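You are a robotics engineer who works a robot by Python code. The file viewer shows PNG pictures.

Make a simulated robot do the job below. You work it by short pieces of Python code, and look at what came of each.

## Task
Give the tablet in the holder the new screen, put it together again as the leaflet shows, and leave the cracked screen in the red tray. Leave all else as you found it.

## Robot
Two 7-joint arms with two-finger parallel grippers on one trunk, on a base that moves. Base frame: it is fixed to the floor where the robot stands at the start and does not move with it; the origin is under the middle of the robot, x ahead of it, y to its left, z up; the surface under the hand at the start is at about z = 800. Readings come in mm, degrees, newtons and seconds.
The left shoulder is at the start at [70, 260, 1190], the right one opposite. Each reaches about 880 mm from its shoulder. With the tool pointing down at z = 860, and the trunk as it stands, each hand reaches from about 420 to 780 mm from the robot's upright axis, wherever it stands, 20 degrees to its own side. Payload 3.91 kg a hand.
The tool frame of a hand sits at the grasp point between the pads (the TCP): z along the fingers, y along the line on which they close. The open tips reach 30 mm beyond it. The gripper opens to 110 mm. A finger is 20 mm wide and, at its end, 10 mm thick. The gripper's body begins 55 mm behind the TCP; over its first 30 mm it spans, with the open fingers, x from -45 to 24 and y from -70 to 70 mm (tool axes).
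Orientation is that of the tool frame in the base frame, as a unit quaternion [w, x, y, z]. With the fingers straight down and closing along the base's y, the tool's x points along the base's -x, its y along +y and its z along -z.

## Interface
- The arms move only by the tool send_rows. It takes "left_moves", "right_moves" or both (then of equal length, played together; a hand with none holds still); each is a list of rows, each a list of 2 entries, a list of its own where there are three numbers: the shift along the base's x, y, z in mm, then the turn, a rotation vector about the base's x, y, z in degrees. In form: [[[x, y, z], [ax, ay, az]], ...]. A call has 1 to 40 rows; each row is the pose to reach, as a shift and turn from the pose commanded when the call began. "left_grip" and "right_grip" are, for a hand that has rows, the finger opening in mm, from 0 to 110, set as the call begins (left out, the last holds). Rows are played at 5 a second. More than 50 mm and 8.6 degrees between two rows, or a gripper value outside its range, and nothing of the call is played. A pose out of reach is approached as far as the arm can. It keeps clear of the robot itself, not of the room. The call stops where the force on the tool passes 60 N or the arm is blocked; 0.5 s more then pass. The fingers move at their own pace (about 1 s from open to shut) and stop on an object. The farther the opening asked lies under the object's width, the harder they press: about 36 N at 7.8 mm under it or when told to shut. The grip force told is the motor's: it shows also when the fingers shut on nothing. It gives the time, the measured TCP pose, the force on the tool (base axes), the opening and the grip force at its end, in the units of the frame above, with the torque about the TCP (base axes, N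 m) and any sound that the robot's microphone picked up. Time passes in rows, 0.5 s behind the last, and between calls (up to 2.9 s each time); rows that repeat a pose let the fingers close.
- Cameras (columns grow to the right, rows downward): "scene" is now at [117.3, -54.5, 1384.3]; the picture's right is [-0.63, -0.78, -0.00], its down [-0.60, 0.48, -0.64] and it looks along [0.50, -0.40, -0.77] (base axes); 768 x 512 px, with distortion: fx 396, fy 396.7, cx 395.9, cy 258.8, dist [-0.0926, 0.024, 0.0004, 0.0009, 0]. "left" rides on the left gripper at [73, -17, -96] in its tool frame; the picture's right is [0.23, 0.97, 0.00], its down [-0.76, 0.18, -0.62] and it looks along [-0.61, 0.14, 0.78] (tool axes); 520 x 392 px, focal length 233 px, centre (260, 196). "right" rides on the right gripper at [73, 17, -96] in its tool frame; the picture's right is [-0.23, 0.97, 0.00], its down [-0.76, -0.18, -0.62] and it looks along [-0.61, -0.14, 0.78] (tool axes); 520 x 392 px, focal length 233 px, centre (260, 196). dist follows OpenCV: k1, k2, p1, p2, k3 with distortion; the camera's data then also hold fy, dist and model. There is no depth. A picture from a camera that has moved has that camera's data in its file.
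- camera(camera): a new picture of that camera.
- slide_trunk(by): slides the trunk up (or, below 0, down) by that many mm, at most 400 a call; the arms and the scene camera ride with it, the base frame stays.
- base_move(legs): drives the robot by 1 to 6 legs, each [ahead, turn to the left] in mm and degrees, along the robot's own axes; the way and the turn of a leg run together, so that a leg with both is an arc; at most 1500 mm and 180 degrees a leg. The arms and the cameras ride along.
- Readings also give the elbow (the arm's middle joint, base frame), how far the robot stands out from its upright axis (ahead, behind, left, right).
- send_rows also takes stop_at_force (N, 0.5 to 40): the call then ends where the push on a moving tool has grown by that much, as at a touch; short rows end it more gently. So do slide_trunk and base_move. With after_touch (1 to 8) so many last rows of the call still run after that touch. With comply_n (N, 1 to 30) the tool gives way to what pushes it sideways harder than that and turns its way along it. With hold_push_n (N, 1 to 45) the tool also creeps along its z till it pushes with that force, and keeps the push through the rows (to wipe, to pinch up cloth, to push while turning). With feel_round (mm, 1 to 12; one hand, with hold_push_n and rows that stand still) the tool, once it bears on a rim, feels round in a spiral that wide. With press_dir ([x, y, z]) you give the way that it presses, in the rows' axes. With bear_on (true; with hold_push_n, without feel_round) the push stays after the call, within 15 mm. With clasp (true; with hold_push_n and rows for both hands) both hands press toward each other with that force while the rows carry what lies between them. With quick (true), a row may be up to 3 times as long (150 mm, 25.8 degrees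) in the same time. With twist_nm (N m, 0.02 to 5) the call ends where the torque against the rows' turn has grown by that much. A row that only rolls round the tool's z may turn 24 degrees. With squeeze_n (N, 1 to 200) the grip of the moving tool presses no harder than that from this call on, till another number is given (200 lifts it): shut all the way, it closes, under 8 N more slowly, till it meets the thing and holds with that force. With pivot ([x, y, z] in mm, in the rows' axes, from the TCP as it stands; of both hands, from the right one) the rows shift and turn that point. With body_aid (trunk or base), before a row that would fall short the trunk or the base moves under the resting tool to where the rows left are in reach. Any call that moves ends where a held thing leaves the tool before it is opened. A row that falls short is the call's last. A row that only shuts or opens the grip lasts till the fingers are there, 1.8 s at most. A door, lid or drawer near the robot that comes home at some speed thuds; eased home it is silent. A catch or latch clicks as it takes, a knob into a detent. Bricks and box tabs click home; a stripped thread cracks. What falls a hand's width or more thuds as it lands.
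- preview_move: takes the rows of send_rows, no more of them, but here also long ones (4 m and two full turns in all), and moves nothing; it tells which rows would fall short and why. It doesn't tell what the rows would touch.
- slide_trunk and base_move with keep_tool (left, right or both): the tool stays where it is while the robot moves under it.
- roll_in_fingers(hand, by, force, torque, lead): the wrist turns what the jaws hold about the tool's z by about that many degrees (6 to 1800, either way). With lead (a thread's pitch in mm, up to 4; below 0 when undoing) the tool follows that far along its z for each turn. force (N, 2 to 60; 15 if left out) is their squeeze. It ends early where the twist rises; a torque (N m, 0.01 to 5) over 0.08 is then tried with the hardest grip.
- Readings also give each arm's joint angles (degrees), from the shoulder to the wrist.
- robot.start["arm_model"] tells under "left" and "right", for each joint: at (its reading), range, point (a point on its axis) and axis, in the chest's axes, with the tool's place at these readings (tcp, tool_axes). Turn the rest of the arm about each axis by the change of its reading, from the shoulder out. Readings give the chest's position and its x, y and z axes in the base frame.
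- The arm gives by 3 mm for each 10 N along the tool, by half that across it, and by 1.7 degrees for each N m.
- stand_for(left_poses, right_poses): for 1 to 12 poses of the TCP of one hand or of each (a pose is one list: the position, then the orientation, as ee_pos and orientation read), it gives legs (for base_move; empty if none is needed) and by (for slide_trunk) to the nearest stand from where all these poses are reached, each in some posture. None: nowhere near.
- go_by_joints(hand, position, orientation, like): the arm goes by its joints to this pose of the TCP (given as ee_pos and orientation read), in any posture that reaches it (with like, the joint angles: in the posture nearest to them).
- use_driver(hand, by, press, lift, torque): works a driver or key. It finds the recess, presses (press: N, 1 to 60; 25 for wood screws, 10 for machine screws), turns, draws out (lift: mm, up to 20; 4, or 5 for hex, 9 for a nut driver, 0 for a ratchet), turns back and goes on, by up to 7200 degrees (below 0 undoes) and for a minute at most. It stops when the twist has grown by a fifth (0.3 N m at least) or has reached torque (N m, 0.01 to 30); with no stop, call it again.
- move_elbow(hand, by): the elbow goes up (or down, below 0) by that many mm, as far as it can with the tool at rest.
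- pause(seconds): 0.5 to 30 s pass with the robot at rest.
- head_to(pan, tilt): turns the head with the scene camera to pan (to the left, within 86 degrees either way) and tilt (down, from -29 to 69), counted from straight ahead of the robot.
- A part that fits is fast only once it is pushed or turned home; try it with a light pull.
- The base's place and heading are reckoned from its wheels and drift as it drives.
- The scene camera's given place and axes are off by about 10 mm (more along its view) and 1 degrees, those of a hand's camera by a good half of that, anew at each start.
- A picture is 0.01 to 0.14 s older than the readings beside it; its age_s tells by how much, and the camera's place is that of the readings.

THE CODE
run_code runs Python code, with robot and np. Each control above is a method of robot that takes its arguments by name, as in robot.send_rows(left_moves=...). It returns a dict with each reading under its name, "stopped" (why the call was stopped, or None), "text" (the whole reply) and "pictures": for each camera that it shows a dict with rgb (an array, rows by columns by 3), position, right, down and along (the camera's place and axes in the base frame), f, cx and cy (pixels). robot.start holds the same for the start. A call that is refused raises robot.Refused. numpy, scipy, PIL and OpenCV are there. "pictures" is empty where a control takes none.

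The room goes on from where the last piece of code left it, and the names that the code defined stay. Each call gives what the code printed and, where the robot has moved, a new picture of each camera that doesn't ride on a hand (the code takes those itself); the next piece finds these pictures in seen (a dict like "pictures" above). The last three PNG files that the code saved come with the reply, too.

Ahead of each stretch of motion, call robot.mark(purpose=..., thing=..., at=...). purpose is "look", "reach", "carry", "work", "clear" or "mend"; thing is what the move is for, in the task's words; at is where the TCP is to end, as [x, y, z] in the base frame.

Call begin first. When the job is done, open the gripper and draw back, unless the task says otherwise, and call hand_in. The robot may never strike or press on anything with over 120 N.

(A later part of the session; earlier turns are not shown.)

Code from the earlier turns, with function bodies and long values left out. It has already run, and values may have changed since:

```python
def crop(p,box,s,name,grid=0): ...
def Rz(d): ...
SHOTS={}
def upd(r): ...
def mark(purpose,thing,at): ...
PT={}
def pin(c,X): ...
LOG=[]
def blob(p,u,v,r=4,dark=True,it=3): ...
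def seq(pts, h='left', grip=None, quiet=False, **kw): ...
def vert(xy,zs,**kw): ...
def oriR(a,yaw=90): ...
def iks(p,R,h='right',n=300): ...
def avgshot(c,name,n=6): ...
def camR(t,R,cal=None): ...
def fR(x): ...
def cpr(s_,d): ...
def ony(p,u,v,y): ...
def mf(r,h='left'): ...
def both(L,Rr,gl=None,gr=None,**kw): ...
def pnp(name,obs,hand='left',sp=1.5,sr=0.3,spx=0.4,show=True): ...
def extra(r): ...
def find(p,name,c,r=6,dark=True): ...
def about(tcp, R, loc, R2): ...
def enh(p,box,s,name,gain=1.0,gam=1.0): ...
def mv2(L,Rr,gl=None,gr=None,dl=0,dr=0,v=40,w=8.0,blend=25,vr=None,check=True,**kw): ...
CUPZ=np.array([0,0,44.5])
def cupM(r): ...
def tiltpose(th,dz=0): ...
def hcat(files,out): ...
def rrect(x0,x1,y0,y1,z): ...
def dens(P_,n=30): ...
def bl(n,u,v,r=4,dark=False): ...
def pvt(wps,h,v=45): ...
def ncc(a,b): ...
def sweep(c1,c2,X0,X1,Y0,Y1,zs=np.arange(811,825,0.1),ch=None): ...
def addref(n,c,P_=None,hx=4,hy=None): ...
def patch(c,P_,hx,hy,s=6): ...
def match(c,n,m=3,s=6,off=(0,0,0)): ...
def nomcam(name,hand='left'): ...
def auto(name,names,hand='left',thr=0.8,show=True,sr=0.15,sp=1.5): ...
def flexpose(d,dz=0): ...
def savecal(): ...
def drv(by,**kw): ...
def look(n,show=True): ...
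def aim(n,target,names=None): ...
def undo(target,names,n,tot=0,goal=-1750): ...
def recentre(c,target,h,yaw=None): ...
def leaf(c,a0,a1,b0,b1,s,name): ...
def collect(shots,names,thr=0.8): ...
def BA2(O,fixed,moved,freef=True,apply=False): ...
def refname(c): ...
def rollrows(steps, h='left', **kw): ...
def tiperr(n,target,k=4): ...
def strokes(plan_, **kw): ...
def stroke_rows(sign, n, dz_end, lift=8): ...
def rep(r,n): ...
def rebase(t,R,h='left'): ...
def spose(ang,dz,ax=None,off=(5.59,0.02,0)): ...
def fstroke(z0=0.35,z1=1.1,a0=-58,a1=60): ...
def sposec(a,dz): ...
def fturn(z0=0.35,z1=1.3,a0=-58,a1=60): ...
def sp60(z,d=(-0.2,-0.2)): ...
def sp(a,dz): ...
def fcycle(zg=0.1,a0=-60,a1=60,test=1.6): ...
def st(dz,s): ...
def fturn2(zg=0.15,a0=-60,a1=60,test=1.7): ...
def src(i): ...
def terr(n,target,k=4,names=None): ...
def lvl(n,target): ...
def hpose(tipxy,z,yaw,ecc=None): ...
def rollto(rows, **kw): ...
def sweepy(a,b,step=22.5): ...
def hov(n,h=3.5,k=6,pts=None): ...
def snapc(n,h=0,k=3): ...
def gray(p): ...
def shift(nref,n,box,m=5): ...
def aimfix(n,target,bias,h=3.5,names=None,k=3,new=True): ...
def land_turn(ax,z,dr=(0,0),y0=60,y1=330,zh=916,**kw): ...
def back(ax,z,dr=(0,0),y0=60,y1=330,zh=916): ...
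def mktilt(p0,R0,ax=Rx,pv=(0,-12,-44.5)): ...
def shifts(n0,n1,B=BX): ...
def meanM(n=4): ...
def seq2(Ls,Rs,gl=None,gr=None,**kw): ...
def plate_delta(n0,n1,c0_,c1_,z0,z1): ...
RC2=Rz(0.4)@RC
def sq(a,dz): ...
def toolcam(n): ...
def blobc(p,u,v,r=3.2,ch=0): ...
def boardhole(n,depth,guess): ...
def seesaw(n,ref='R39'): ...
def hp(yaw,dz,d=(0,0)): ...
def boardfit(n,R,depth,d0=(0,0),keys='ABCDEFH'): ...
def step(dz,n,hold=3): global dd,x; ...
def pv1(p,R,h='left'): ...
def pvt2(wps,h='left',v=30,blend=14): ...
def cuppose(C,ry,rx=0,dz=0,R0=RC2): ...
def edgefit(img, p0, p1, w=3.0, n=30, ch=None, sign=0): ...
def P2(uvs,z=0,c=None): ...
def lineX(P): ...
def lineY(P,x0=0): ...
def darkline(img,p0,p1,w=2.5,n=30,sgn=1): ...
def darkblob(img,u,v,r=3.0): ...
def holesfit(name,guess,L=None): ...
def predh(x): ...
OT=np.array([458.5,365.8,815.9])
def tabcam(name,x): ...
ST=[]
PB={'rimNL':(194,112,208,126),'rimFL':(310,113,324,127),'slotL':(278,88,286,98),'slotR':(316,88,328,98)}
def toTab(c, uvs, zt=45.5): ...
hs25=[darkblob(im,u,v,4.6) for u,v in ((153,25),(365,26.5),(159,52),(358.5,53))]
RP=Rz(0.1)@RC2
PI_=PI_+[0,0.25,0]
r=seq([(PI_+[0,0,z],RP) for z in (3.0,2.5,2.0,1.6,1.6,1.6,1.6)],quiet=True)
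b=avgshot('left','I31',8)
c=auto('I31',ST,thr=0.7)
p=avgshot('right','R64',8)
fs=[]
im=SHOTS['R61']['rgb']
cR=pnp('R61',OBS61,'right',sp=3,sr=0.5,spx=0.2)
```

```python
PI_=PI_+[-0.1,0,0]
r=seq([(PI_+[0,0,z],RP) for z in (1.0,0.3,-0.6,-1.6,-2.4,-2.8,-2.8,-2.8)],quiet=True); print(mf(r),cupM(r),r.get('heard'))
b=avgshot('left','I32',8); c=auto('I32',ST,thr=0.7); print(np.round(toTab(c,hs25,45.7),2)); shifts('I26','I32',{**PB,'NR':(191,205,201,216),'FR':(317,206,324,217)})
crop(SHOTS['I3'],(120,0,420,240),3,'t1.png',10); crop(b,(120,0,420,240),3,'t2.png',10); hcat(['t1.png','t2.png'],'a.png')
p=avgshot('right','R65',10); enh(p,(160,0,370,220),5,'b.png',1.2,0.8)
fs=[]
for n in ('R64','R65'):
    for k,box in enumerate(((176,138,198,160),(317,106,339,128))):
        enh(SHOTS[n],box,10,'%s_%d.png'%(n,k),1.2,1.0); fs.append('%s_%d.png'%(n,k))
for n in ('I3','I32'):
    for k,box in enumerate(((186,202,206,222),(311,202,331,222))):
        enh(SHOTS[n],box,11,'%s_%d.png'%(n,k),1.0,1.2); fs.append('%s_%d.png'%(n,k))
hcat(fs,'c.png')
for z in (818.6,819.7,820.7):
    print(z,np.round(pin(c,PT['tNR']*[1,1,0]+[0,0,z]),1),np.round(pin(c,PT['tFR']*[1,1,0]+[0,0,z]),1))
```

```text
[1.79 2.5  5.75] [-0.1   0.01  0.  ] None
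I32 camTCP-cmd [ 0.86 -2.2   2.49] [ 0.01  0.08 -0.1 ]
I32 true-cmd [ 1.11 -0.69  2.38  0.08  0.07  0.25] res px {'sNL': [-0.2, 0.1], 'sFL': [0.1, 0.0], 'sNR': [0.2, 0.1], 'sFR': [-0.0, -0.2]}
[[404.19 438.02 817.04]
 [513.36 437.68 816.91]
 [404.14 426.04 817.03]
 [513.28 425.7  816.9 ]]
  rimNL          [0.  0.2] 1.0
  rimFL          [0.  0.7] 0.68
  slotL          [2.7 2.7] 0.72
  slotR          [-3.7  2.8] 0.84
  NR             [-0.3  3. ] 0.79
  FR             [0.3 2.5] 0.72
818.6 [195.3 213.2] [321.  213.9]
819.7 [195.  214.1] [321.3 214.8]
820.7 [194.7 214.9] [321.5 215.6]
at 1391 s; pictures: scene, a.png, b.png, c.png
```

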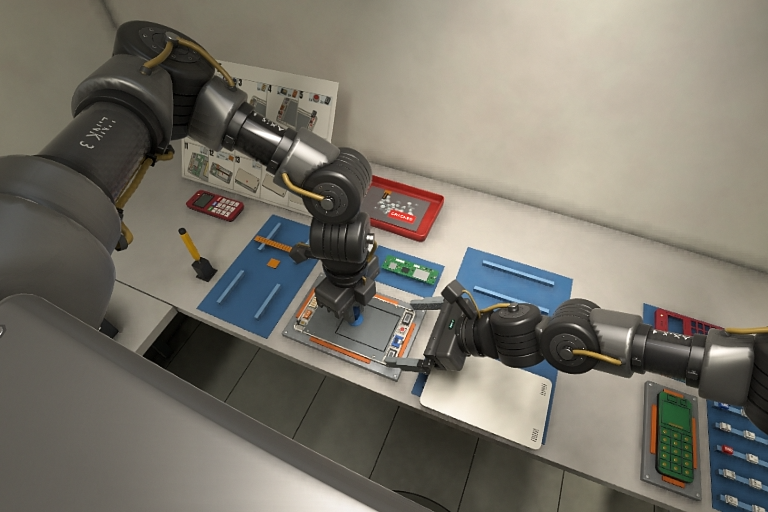

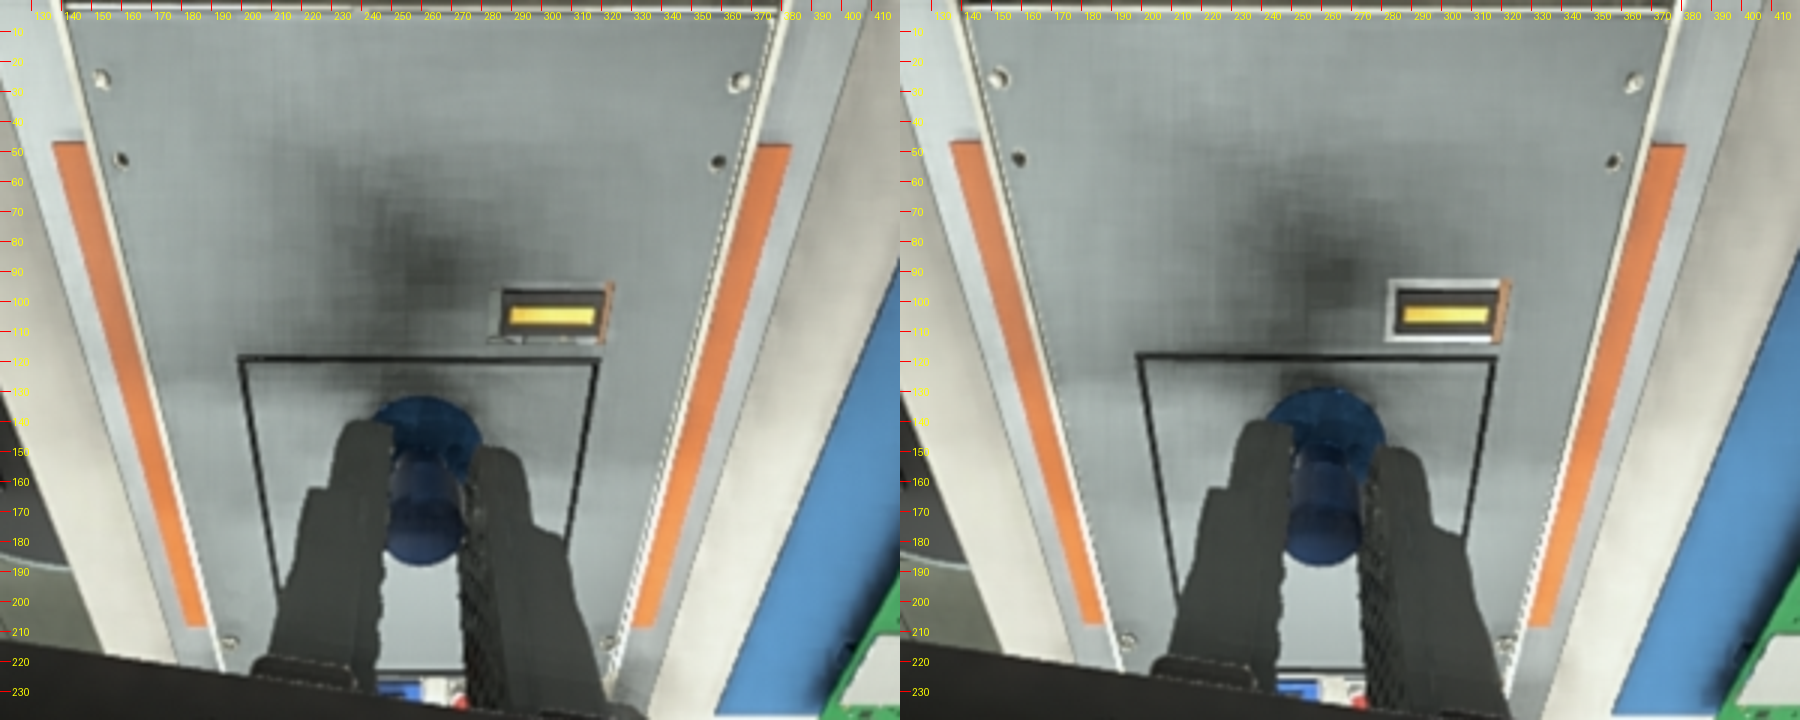

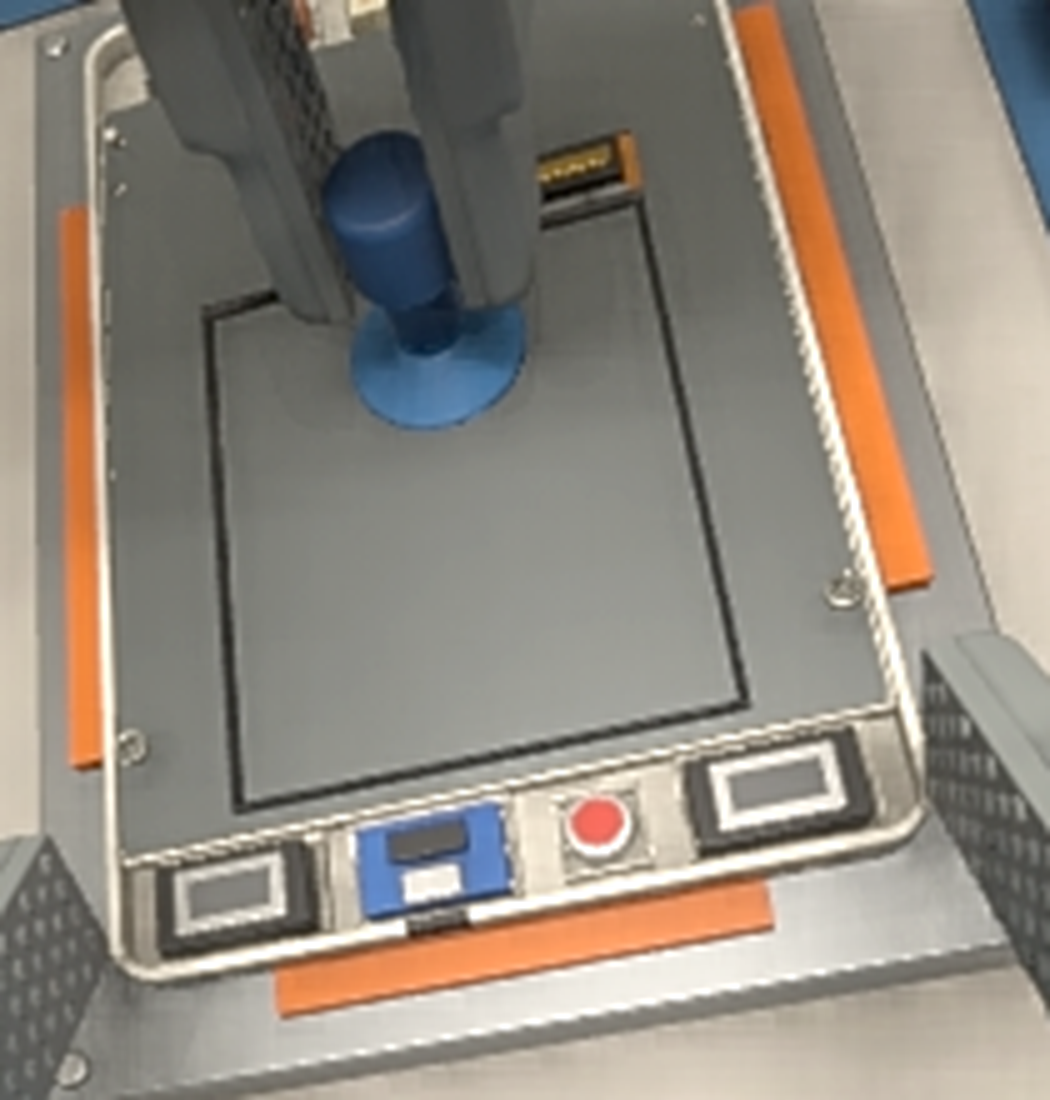

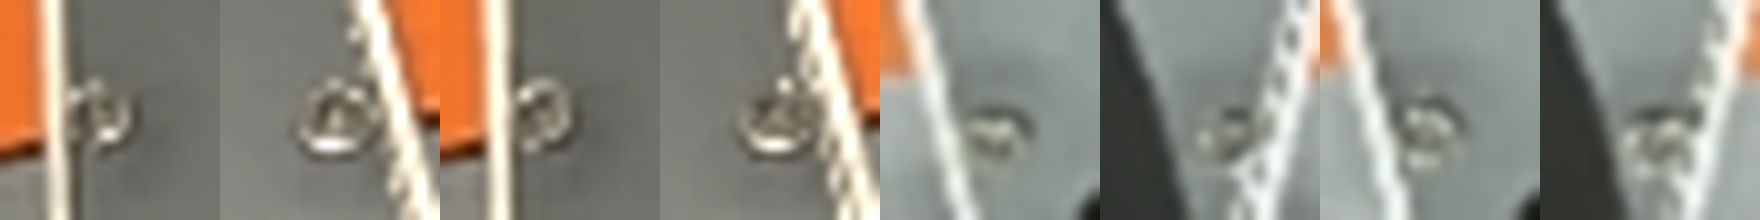

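```python
tp=mktilt(PI_+[0,0,-2.8],RP,pv=(0,3.7,-44.5))
mark('work','suction cup',tp(-14)[0])
r=seq([tp(t) for t in (-1,-3,-5.5,-8,-10,-12,-14,-14,-14)],quiet=True); print(mf(r),cupM(r),r.get('heard'))
mark('clear','mid-plate',tp(-14,14)[0])
r=seq([tp(-14,z) for z in (1.2,2.6,2.6,2.6)],quiet=True); print(mf(r),cupM(r),r.get('heard'))
p=avgshot('right','R66',6)
enh(SHOTS['R65'],(160,0,370,220),4,'t1.png',1.2,0.8); enh(p,(160,0,370,220),4,'t2.png',1.2,0.8); hcat(['t1.png','t2.png'],'b.png')
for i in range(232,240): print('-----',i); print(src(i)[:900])
crop(SHOTS['H32'],(120,0,420,240),4,'a.png',10)
```

```text
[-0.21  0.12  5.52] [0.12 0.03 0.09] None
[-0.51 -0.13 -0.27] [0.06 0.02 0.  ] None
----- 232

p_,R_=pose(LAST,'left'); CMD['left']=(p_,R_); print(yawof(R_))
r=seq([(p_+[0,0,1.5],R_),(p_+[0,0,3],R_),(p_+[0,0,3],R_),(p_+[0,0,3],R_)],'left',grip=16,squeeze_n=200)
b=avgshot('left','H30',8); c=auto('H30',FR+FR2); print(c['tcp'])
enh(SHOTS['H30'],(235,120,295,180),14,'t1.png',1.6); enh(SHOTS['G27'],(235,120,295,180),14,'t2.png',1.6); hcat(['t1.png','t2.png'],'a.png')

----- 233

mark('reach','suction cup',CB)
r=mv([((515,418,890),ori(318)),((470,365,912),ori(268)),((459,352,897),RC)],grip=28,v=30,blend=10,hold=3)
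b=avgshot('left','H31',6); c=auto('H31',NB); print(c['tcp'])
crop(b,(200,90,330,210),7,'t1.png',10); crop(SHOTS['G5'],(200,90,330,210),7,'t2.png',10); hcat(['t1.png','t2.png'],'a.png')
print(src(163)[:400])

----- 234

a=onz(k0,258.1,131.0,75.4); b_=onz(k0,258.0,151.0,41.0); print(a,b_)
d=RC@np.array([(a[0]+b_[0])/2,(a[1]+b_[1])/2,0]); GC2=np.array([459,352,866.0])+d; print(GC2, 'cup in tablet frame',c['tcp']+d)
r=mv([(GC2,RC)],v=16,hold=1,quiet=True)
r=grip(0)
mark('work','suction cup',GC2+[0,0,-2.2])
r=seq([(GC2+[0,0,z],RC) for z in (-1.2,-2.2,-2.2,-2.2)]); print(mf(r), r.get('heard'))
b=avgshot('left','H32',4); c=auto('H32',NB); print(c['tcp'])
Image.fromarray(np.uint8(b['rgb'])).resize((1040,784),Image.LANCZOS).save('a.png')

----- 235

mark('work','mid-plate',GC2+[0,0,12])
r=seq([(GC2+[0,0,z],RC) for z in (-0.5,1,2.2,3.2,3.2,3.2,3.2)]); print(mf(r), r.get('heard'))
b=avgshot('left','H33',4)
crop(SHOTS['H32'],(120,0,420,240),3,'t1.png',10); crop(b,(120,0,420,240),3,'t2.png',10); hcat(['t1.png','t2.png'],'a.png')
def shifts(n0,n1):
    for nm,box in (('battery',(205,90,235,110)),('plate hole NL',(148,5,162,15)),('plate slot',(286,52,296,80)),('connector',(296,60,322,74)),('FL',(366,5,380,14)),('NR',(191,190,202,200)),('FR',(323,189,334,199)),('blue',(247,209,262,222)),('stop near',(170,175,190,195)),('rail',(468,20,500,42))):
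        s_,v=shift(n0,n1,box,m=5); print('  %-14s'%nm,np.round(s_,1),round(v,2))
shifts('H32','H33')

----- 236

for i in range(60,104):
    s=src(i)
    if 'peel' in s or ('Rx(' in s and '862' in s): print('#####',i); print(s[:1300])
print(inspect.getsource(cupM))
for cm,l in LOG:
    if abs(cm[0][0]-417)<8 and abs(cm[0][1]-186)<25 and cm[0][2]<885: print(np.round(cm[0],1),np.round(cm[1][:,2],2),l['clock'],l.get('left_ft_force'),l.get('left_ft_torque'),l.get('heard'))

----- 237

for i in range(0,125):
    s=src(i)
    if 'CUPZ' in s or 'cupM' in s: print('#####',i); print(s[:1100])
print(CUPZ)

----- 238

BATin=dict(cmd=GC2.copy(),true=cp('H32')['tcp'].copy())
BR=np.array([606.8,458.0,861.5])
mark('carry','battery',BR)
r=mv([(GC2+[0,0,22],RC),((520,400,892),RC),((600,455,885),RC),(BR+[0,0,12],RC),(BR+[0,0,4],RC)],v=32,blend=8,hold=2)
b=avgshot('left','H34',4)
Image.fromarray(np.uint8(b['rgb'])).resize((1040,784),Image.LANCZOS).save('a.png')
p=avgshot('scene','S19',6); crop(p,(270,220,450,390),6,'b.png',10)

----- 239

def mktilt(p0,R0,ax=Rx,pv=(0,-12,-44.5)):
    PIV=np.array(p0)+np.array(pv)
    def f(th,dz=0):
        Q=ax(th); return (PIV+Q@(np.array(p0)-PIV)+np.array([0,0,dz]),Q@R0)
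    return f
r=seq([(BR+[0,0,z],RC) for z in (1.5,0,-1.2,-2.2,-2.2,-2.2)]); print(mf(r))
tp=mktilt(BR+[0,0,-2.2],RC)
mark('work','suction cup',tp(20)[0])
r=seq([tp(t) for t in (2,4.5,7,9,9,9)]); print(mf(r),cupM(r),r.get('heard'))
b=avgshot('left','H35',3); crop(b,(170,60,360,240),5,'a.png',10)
at 1395 s; pictures: scene, b.png, a.png
```

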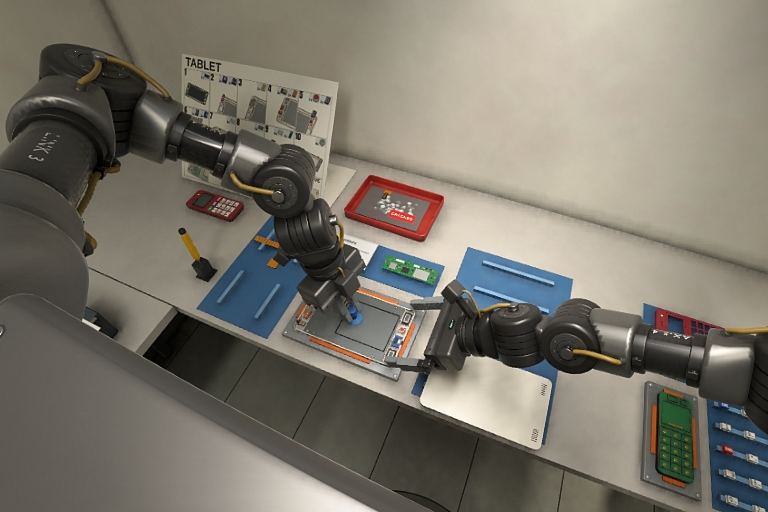

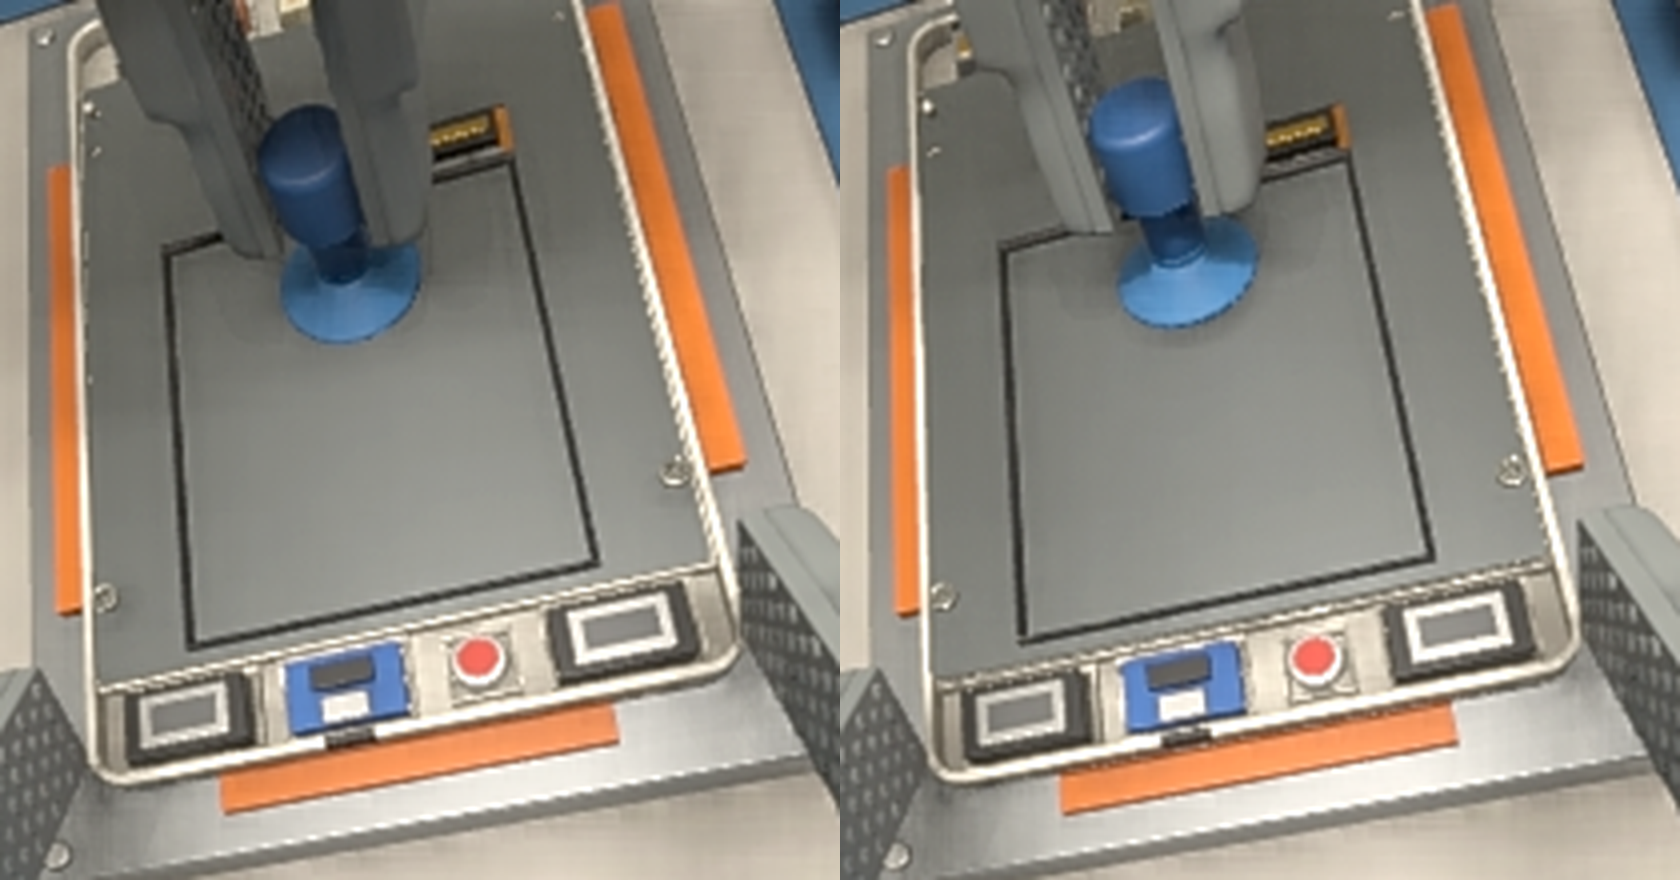

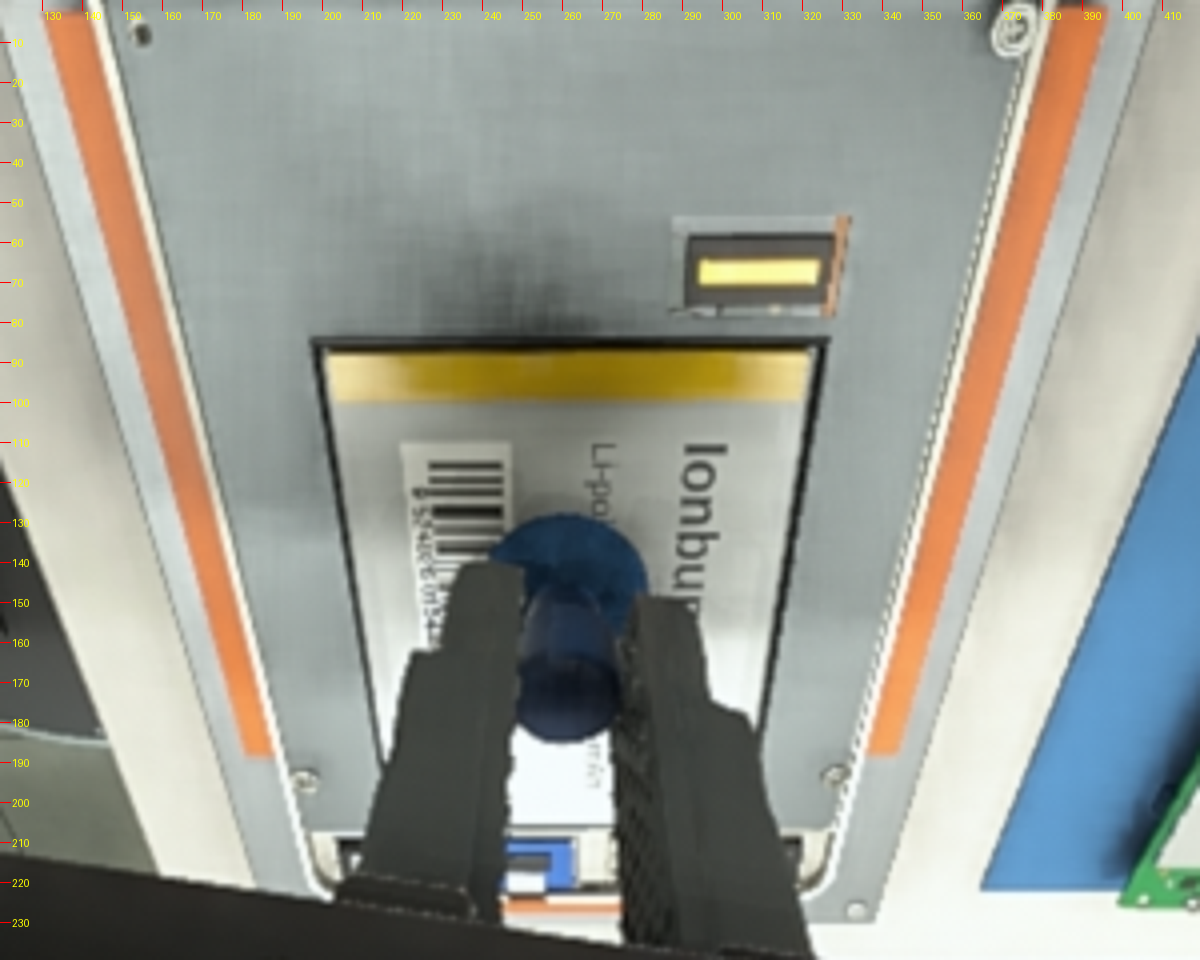

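```python
r=upd(robot.pause(seconds=1.0)); print(mf(r),cupM(r),r.get('heard'))
b=avgshot('left','I33',6)
crop(SHOTS['I10'],(200,100,320,220),7,'t1.png',10); crop(b,(200,100,320,220),7,'t2.png',10); hcat(['t1.png','t2.png'],'a.png')
p=avgshot('right','R67',8)
enh(SHOTS['R60'],(210,0,290,100),9,'t1.png',1.3,0.8); enh(p,(210,0,290,100),9,'t2.png',1.3,0.8); hcat(['t1.png','t2.png'],'b.png')
crop(b,(120,0,420,240),4,'c.png',10)
```

```text
[-0.27 -0.06  0.22] [0.06 0.04 0.03] None
I33 camTCP-cmd [ 1.5 -1.2 -2.4] [0.   0.11 0.11]
at 1396 s; pictures: scene, a.png, b.png, c.png
```

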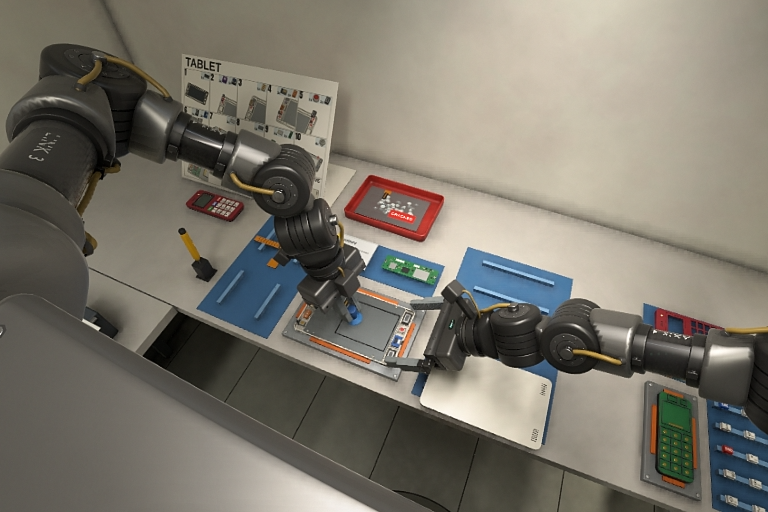

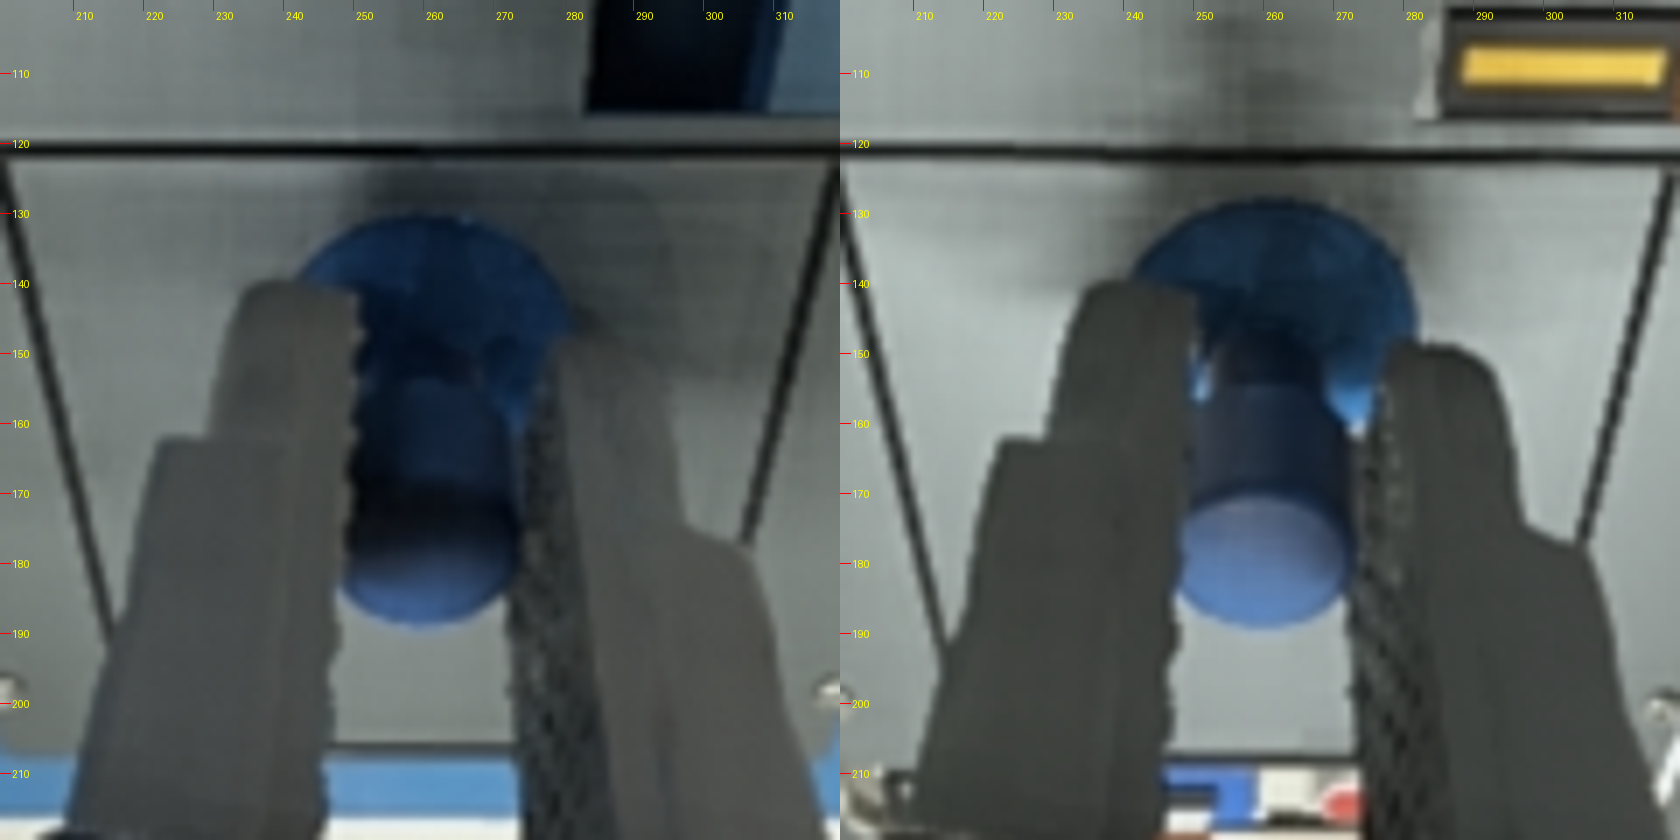

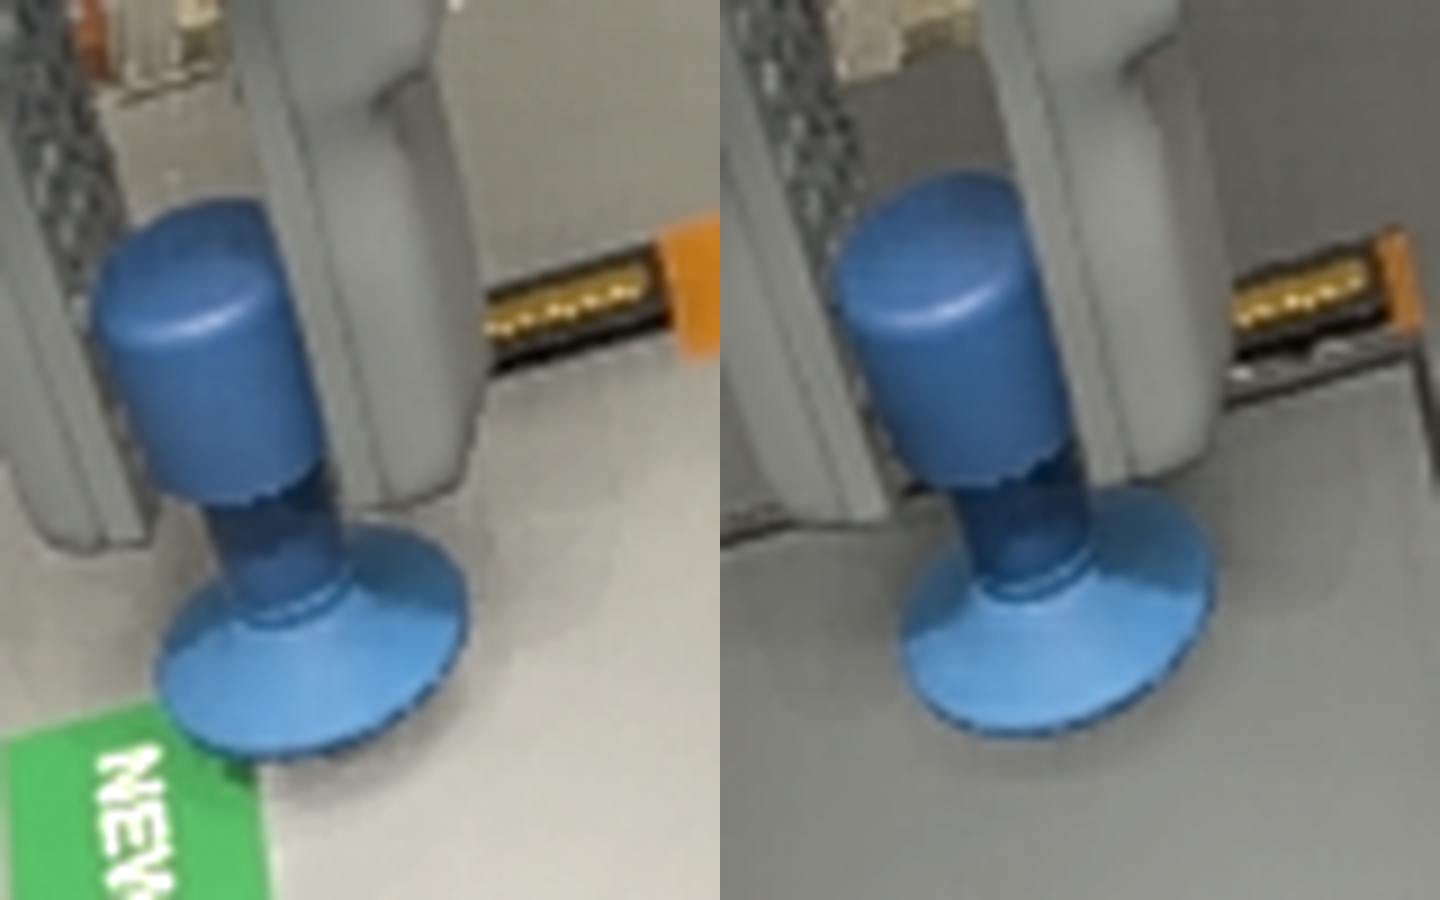

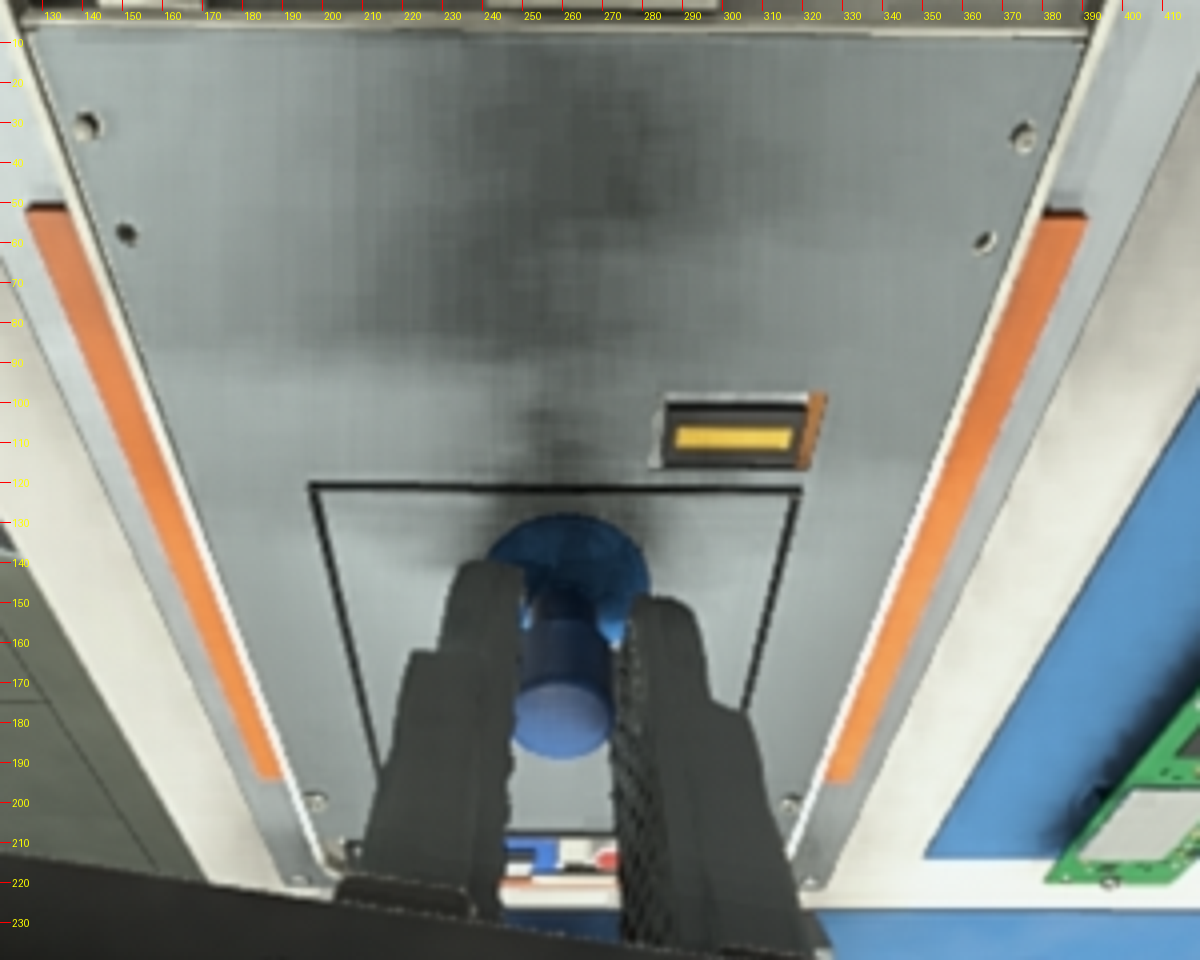

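```python
mark('mend','suction cup',tp(-20,1)[0])
r=seq([tp(-14,1.2),tp(-15,0.5),tp(-17,0.8),tp(-19,1.2),tp(-20.5,1.6),tp(-20.5,1.6),tp(-20.5,1.6)],quiet=True); print(mf(r),cupM(r),r.get('heard'))
p=avgshot('right','R68',6)
RIM={'rimNR':(202,154,214,166),'rimFR':(303,135,315,147),'rimNL':(196,56,208,68),'spN':(186,172,222,192),'spF':(300,150,336,170),'NR':(182,145,191,154),'FR':(323,113,333,122)}
shifts('R65','R67',RIM); print(); shifts('R65','R68',RIM)
enh(SHOTS['R67'],(160,0,370,220),4,'t1.png',1.2,0.8); enh(p,(160,0,370,220),4,'t2.png',1.2,0.8); hcat(['t1.png','t2.png'],'b.png')
```

```text
[ 0.19 -2.43  2.8 ] [0.24 0.02 0.02] None
  rimNR          [-1.5 -1.5] 0.97
  rimFR          [-0.5 -1.8] 0.74
  rimNL          [-0.7 -1. ] 0.97
  spN            [-0.7 -0.7] 0.98
  spF            [-1.  -0.5] 0.98
  NR             [-0.7 -0.7] 0.88
  FR             [-0.8 -5.8] 0.48

  rimNR          [-0.3 -2.3] 0.97
  rimFR          [ 0.2 -2.7] 0.78
  rimNL          [ 0.  -1.5] 0.93
  spN            [-0.2 -1.3] 0.98
  spF            [-0.5 -1.3] 0.98
  NR             [-0.2 -1. ] 0.89
  FR             [ 0. -1.] 0.75
at 1397 s; pictures: scene, b.png
```

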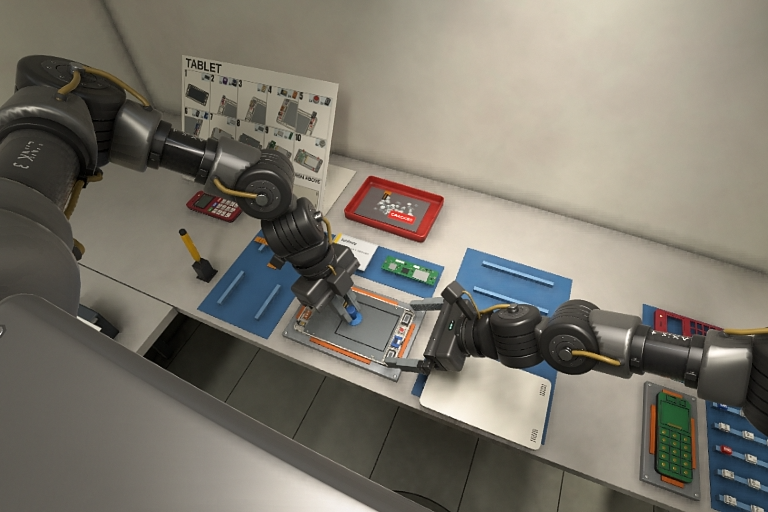

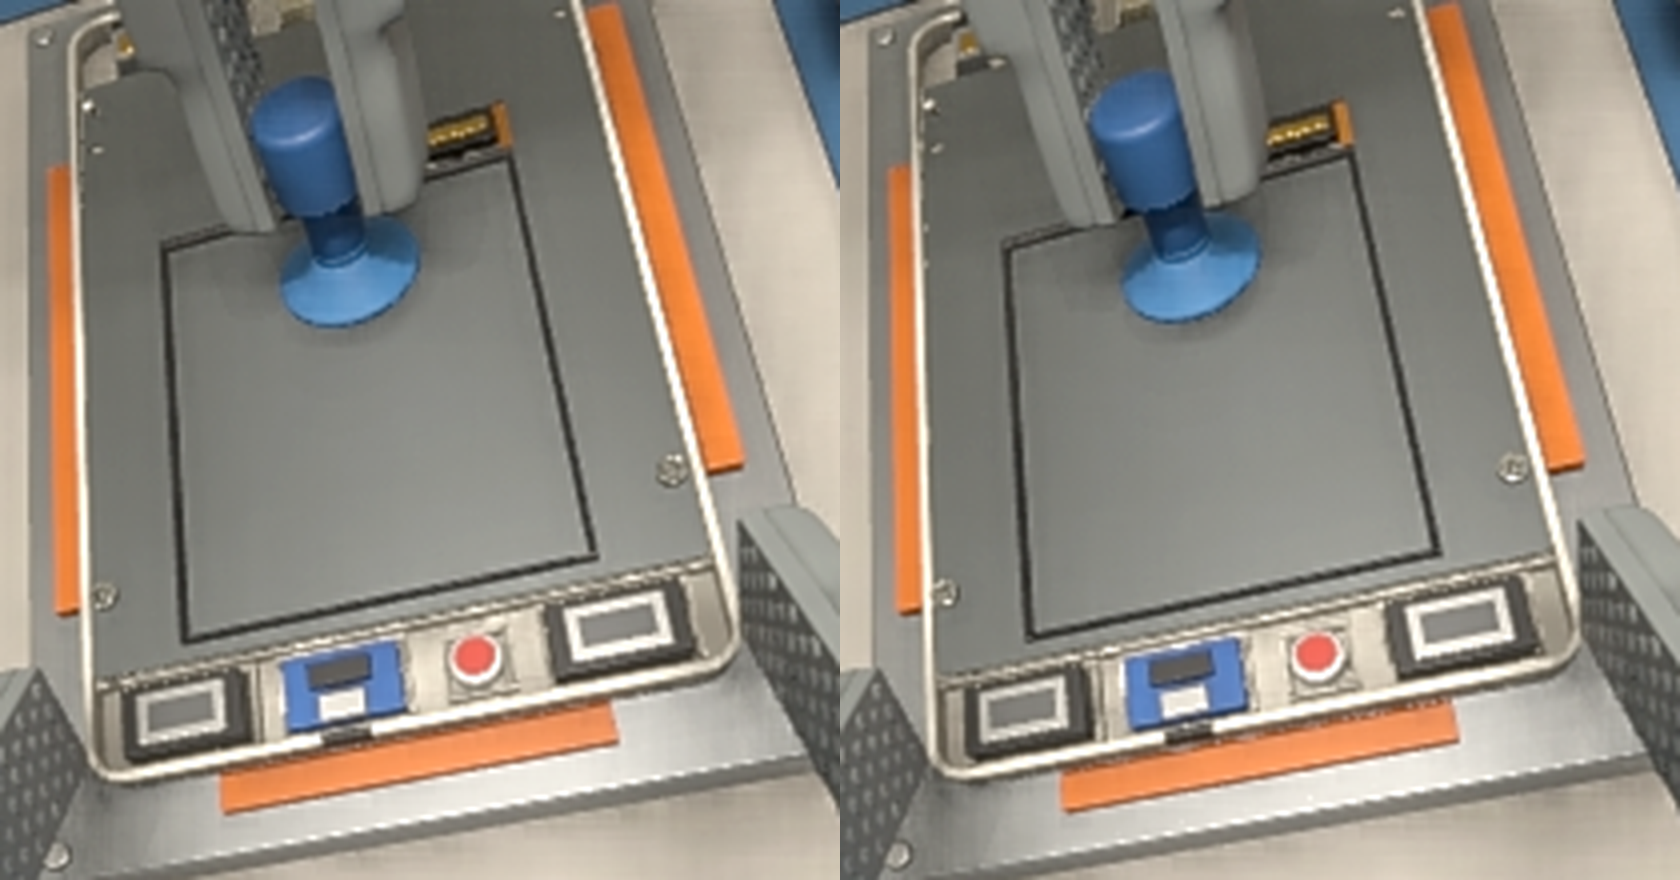

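```python
def tq(th,dz,dy=0):
    p,R=tp(th,dz); return (p+[0,dy,0],R)
print(pvt2([tq(-23,0),tq(-27,1),tq(-27,15)]))
r=seq([tq(-20.5,0.6,-0.4),tq(-21.5,0,-0.8),tq(-23,0,-0.9),tq(-24.5,0.2,-1.0),tq(-26,0.5,-1.0),tq(-26,0.5,-1.0),tq(-26,0.5,-1.0)],quiet=True); print(mf(r),cupM(r),r.get('heard'))
p=avgshot('right','R69',6)
shifts('R65','R69',RIM)
enh(SHOTS['R65'],(160,0,370,220),4,'t1.png',1.2,0.8); enh(p,(160,0,370,220),4,'t2.png',1.2,0.8); hcat(['t1.png','t2.png'],'b.png')
```

```text
2 every row is in reach
[ 0.19 -4.42  1.89] [ 0.19  0.15 -0.01] None
  rimNR          [ 0.8 -1.7] 0.99
  rimFR          [ 0.7 -2. ] 0.92
  rimNL          [ 0.3 -1. ] 0.96
  spN            [ 0.3 -1.7] 0.98
  spF            [ 0.  -1.8] 0.98
  NR             [ 0.  -1.2] 0.89
  FR             [ 0.2 -1.2] 0.69
at 1399 s; pictures: scene, b.png
```

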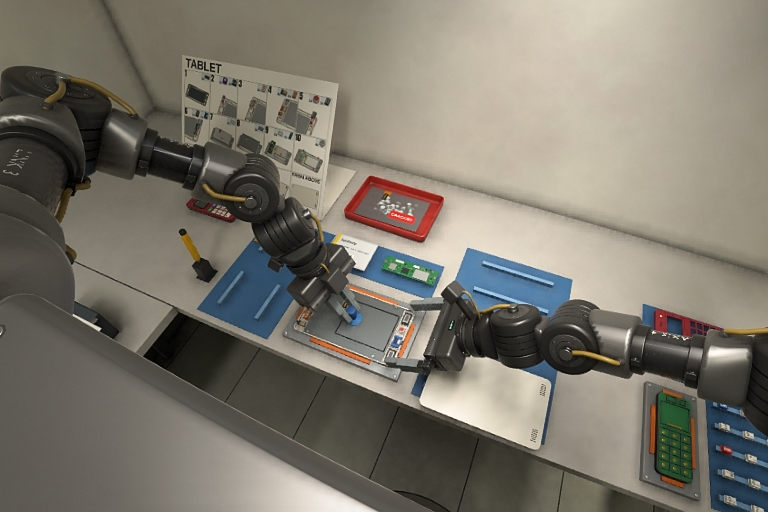

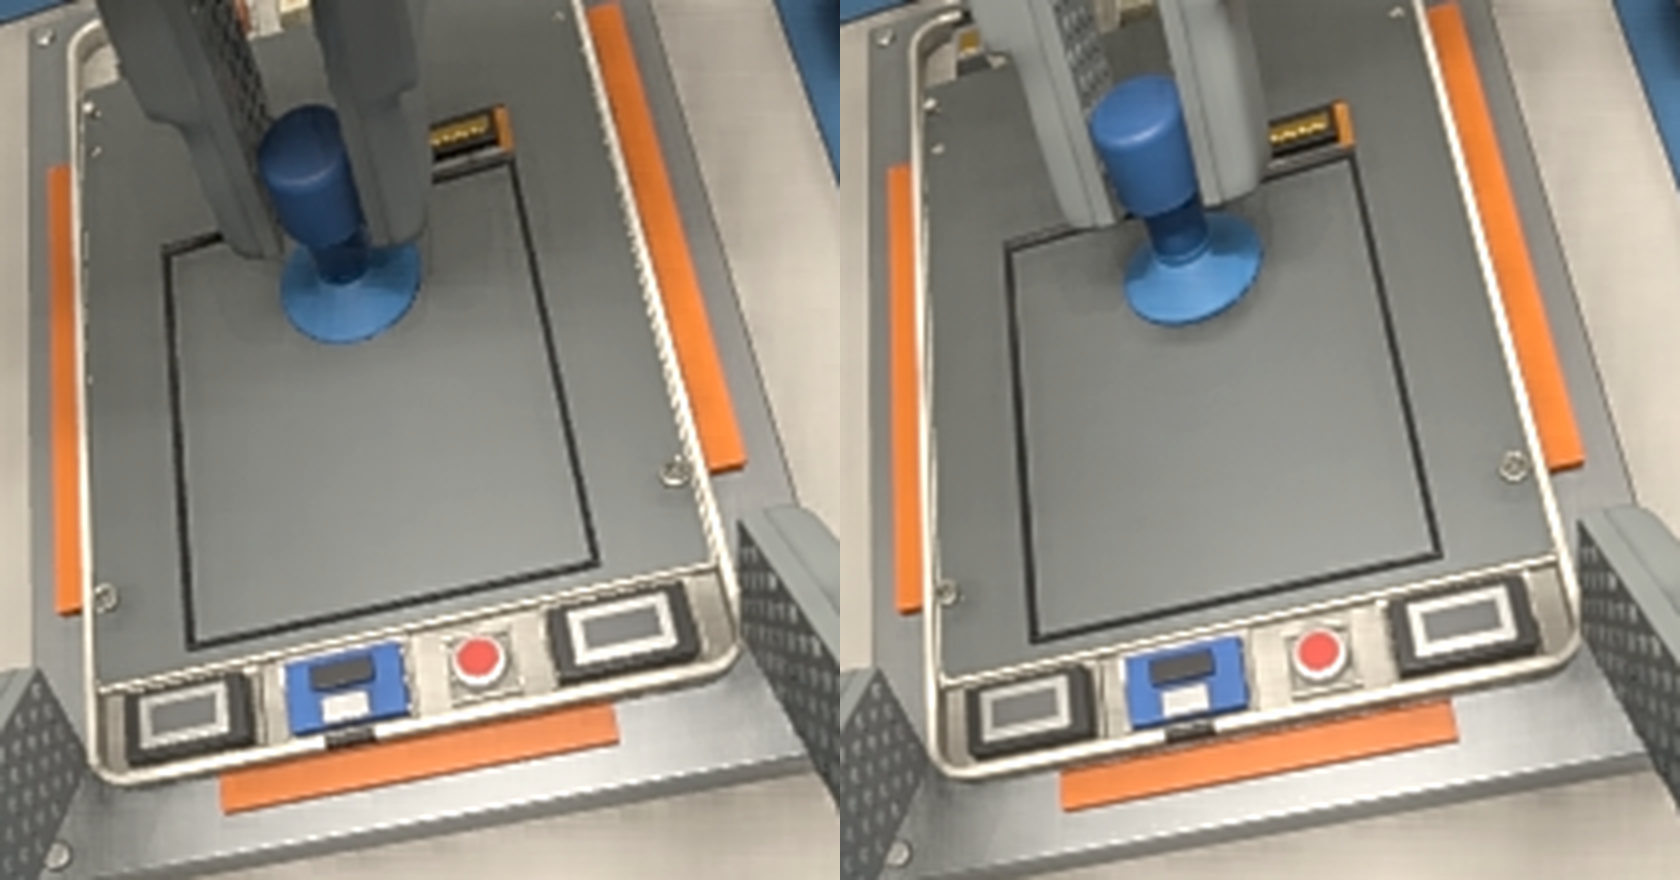

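```python
b=avgshot('left','I34',6)
crop(SHOTS['I33'],(200,90,320,210),7,'t1.png',10); crop(b,(200,90,320,210),7,'t2.png',10); hcat(['t1.png','t2.png'],'a.png')
crop(b,(100,0,420,240),4,'c.png',10)
enh(SHOTS['R68'],(210,0,290,100),9,'t1.png',1.3,0.8); enh(SHOTS['R69'],(210,0,290,100),9,'t2.png',1.3,0.8); hcat(['t1.png','t2.png'],'b.png')
for cm,l in LOG[-8:]: print(np.round(cm[0],1),np.round(cm[1][:,2],2),l['clock'],l['left_grip_width'],l['left_gripper_force'],l.get('heard'))
print(CUPZ)
```

```text
I34 camTCP-cmd [ 1.43 -3.7  -0.41] [-0.13  0.08 -0.33]
[459.  370.1 866.7] [ 0.  0. -1.] 1387.3 16.4 35.6 None
[459.6 369.8 866.4] [ 0.  0. -1.] 1388.2 16.4 35.3 None
[459.6 370.  864.6] [ 0.  0. -1.] 1389.7 16.4 35.9 None
[459.4 370.  860.2] [ 0.  0. -1.] 1391.4 16.4 35.8 None
[459.4 380.9 859.8] [ 0.   -0.24 -0.97] 1393.3 16.4 35.8 None
[459.4 380.9 862.4] [ 0.   -0.24 -0.97] 1394.6 16.4 36.4 None
[459.4 385.9 860.3] [ 0.   -0.35 -0.94] 1397.1 16.4 36.3 None
[459.4 388.9 857.8] [ 0.   -0.44 -0.9 ] 1398.6 16.3 36.0 None
[ 0.   0.  44.5]
at 1399 s; pictures: a.png, c.png, b.png
```

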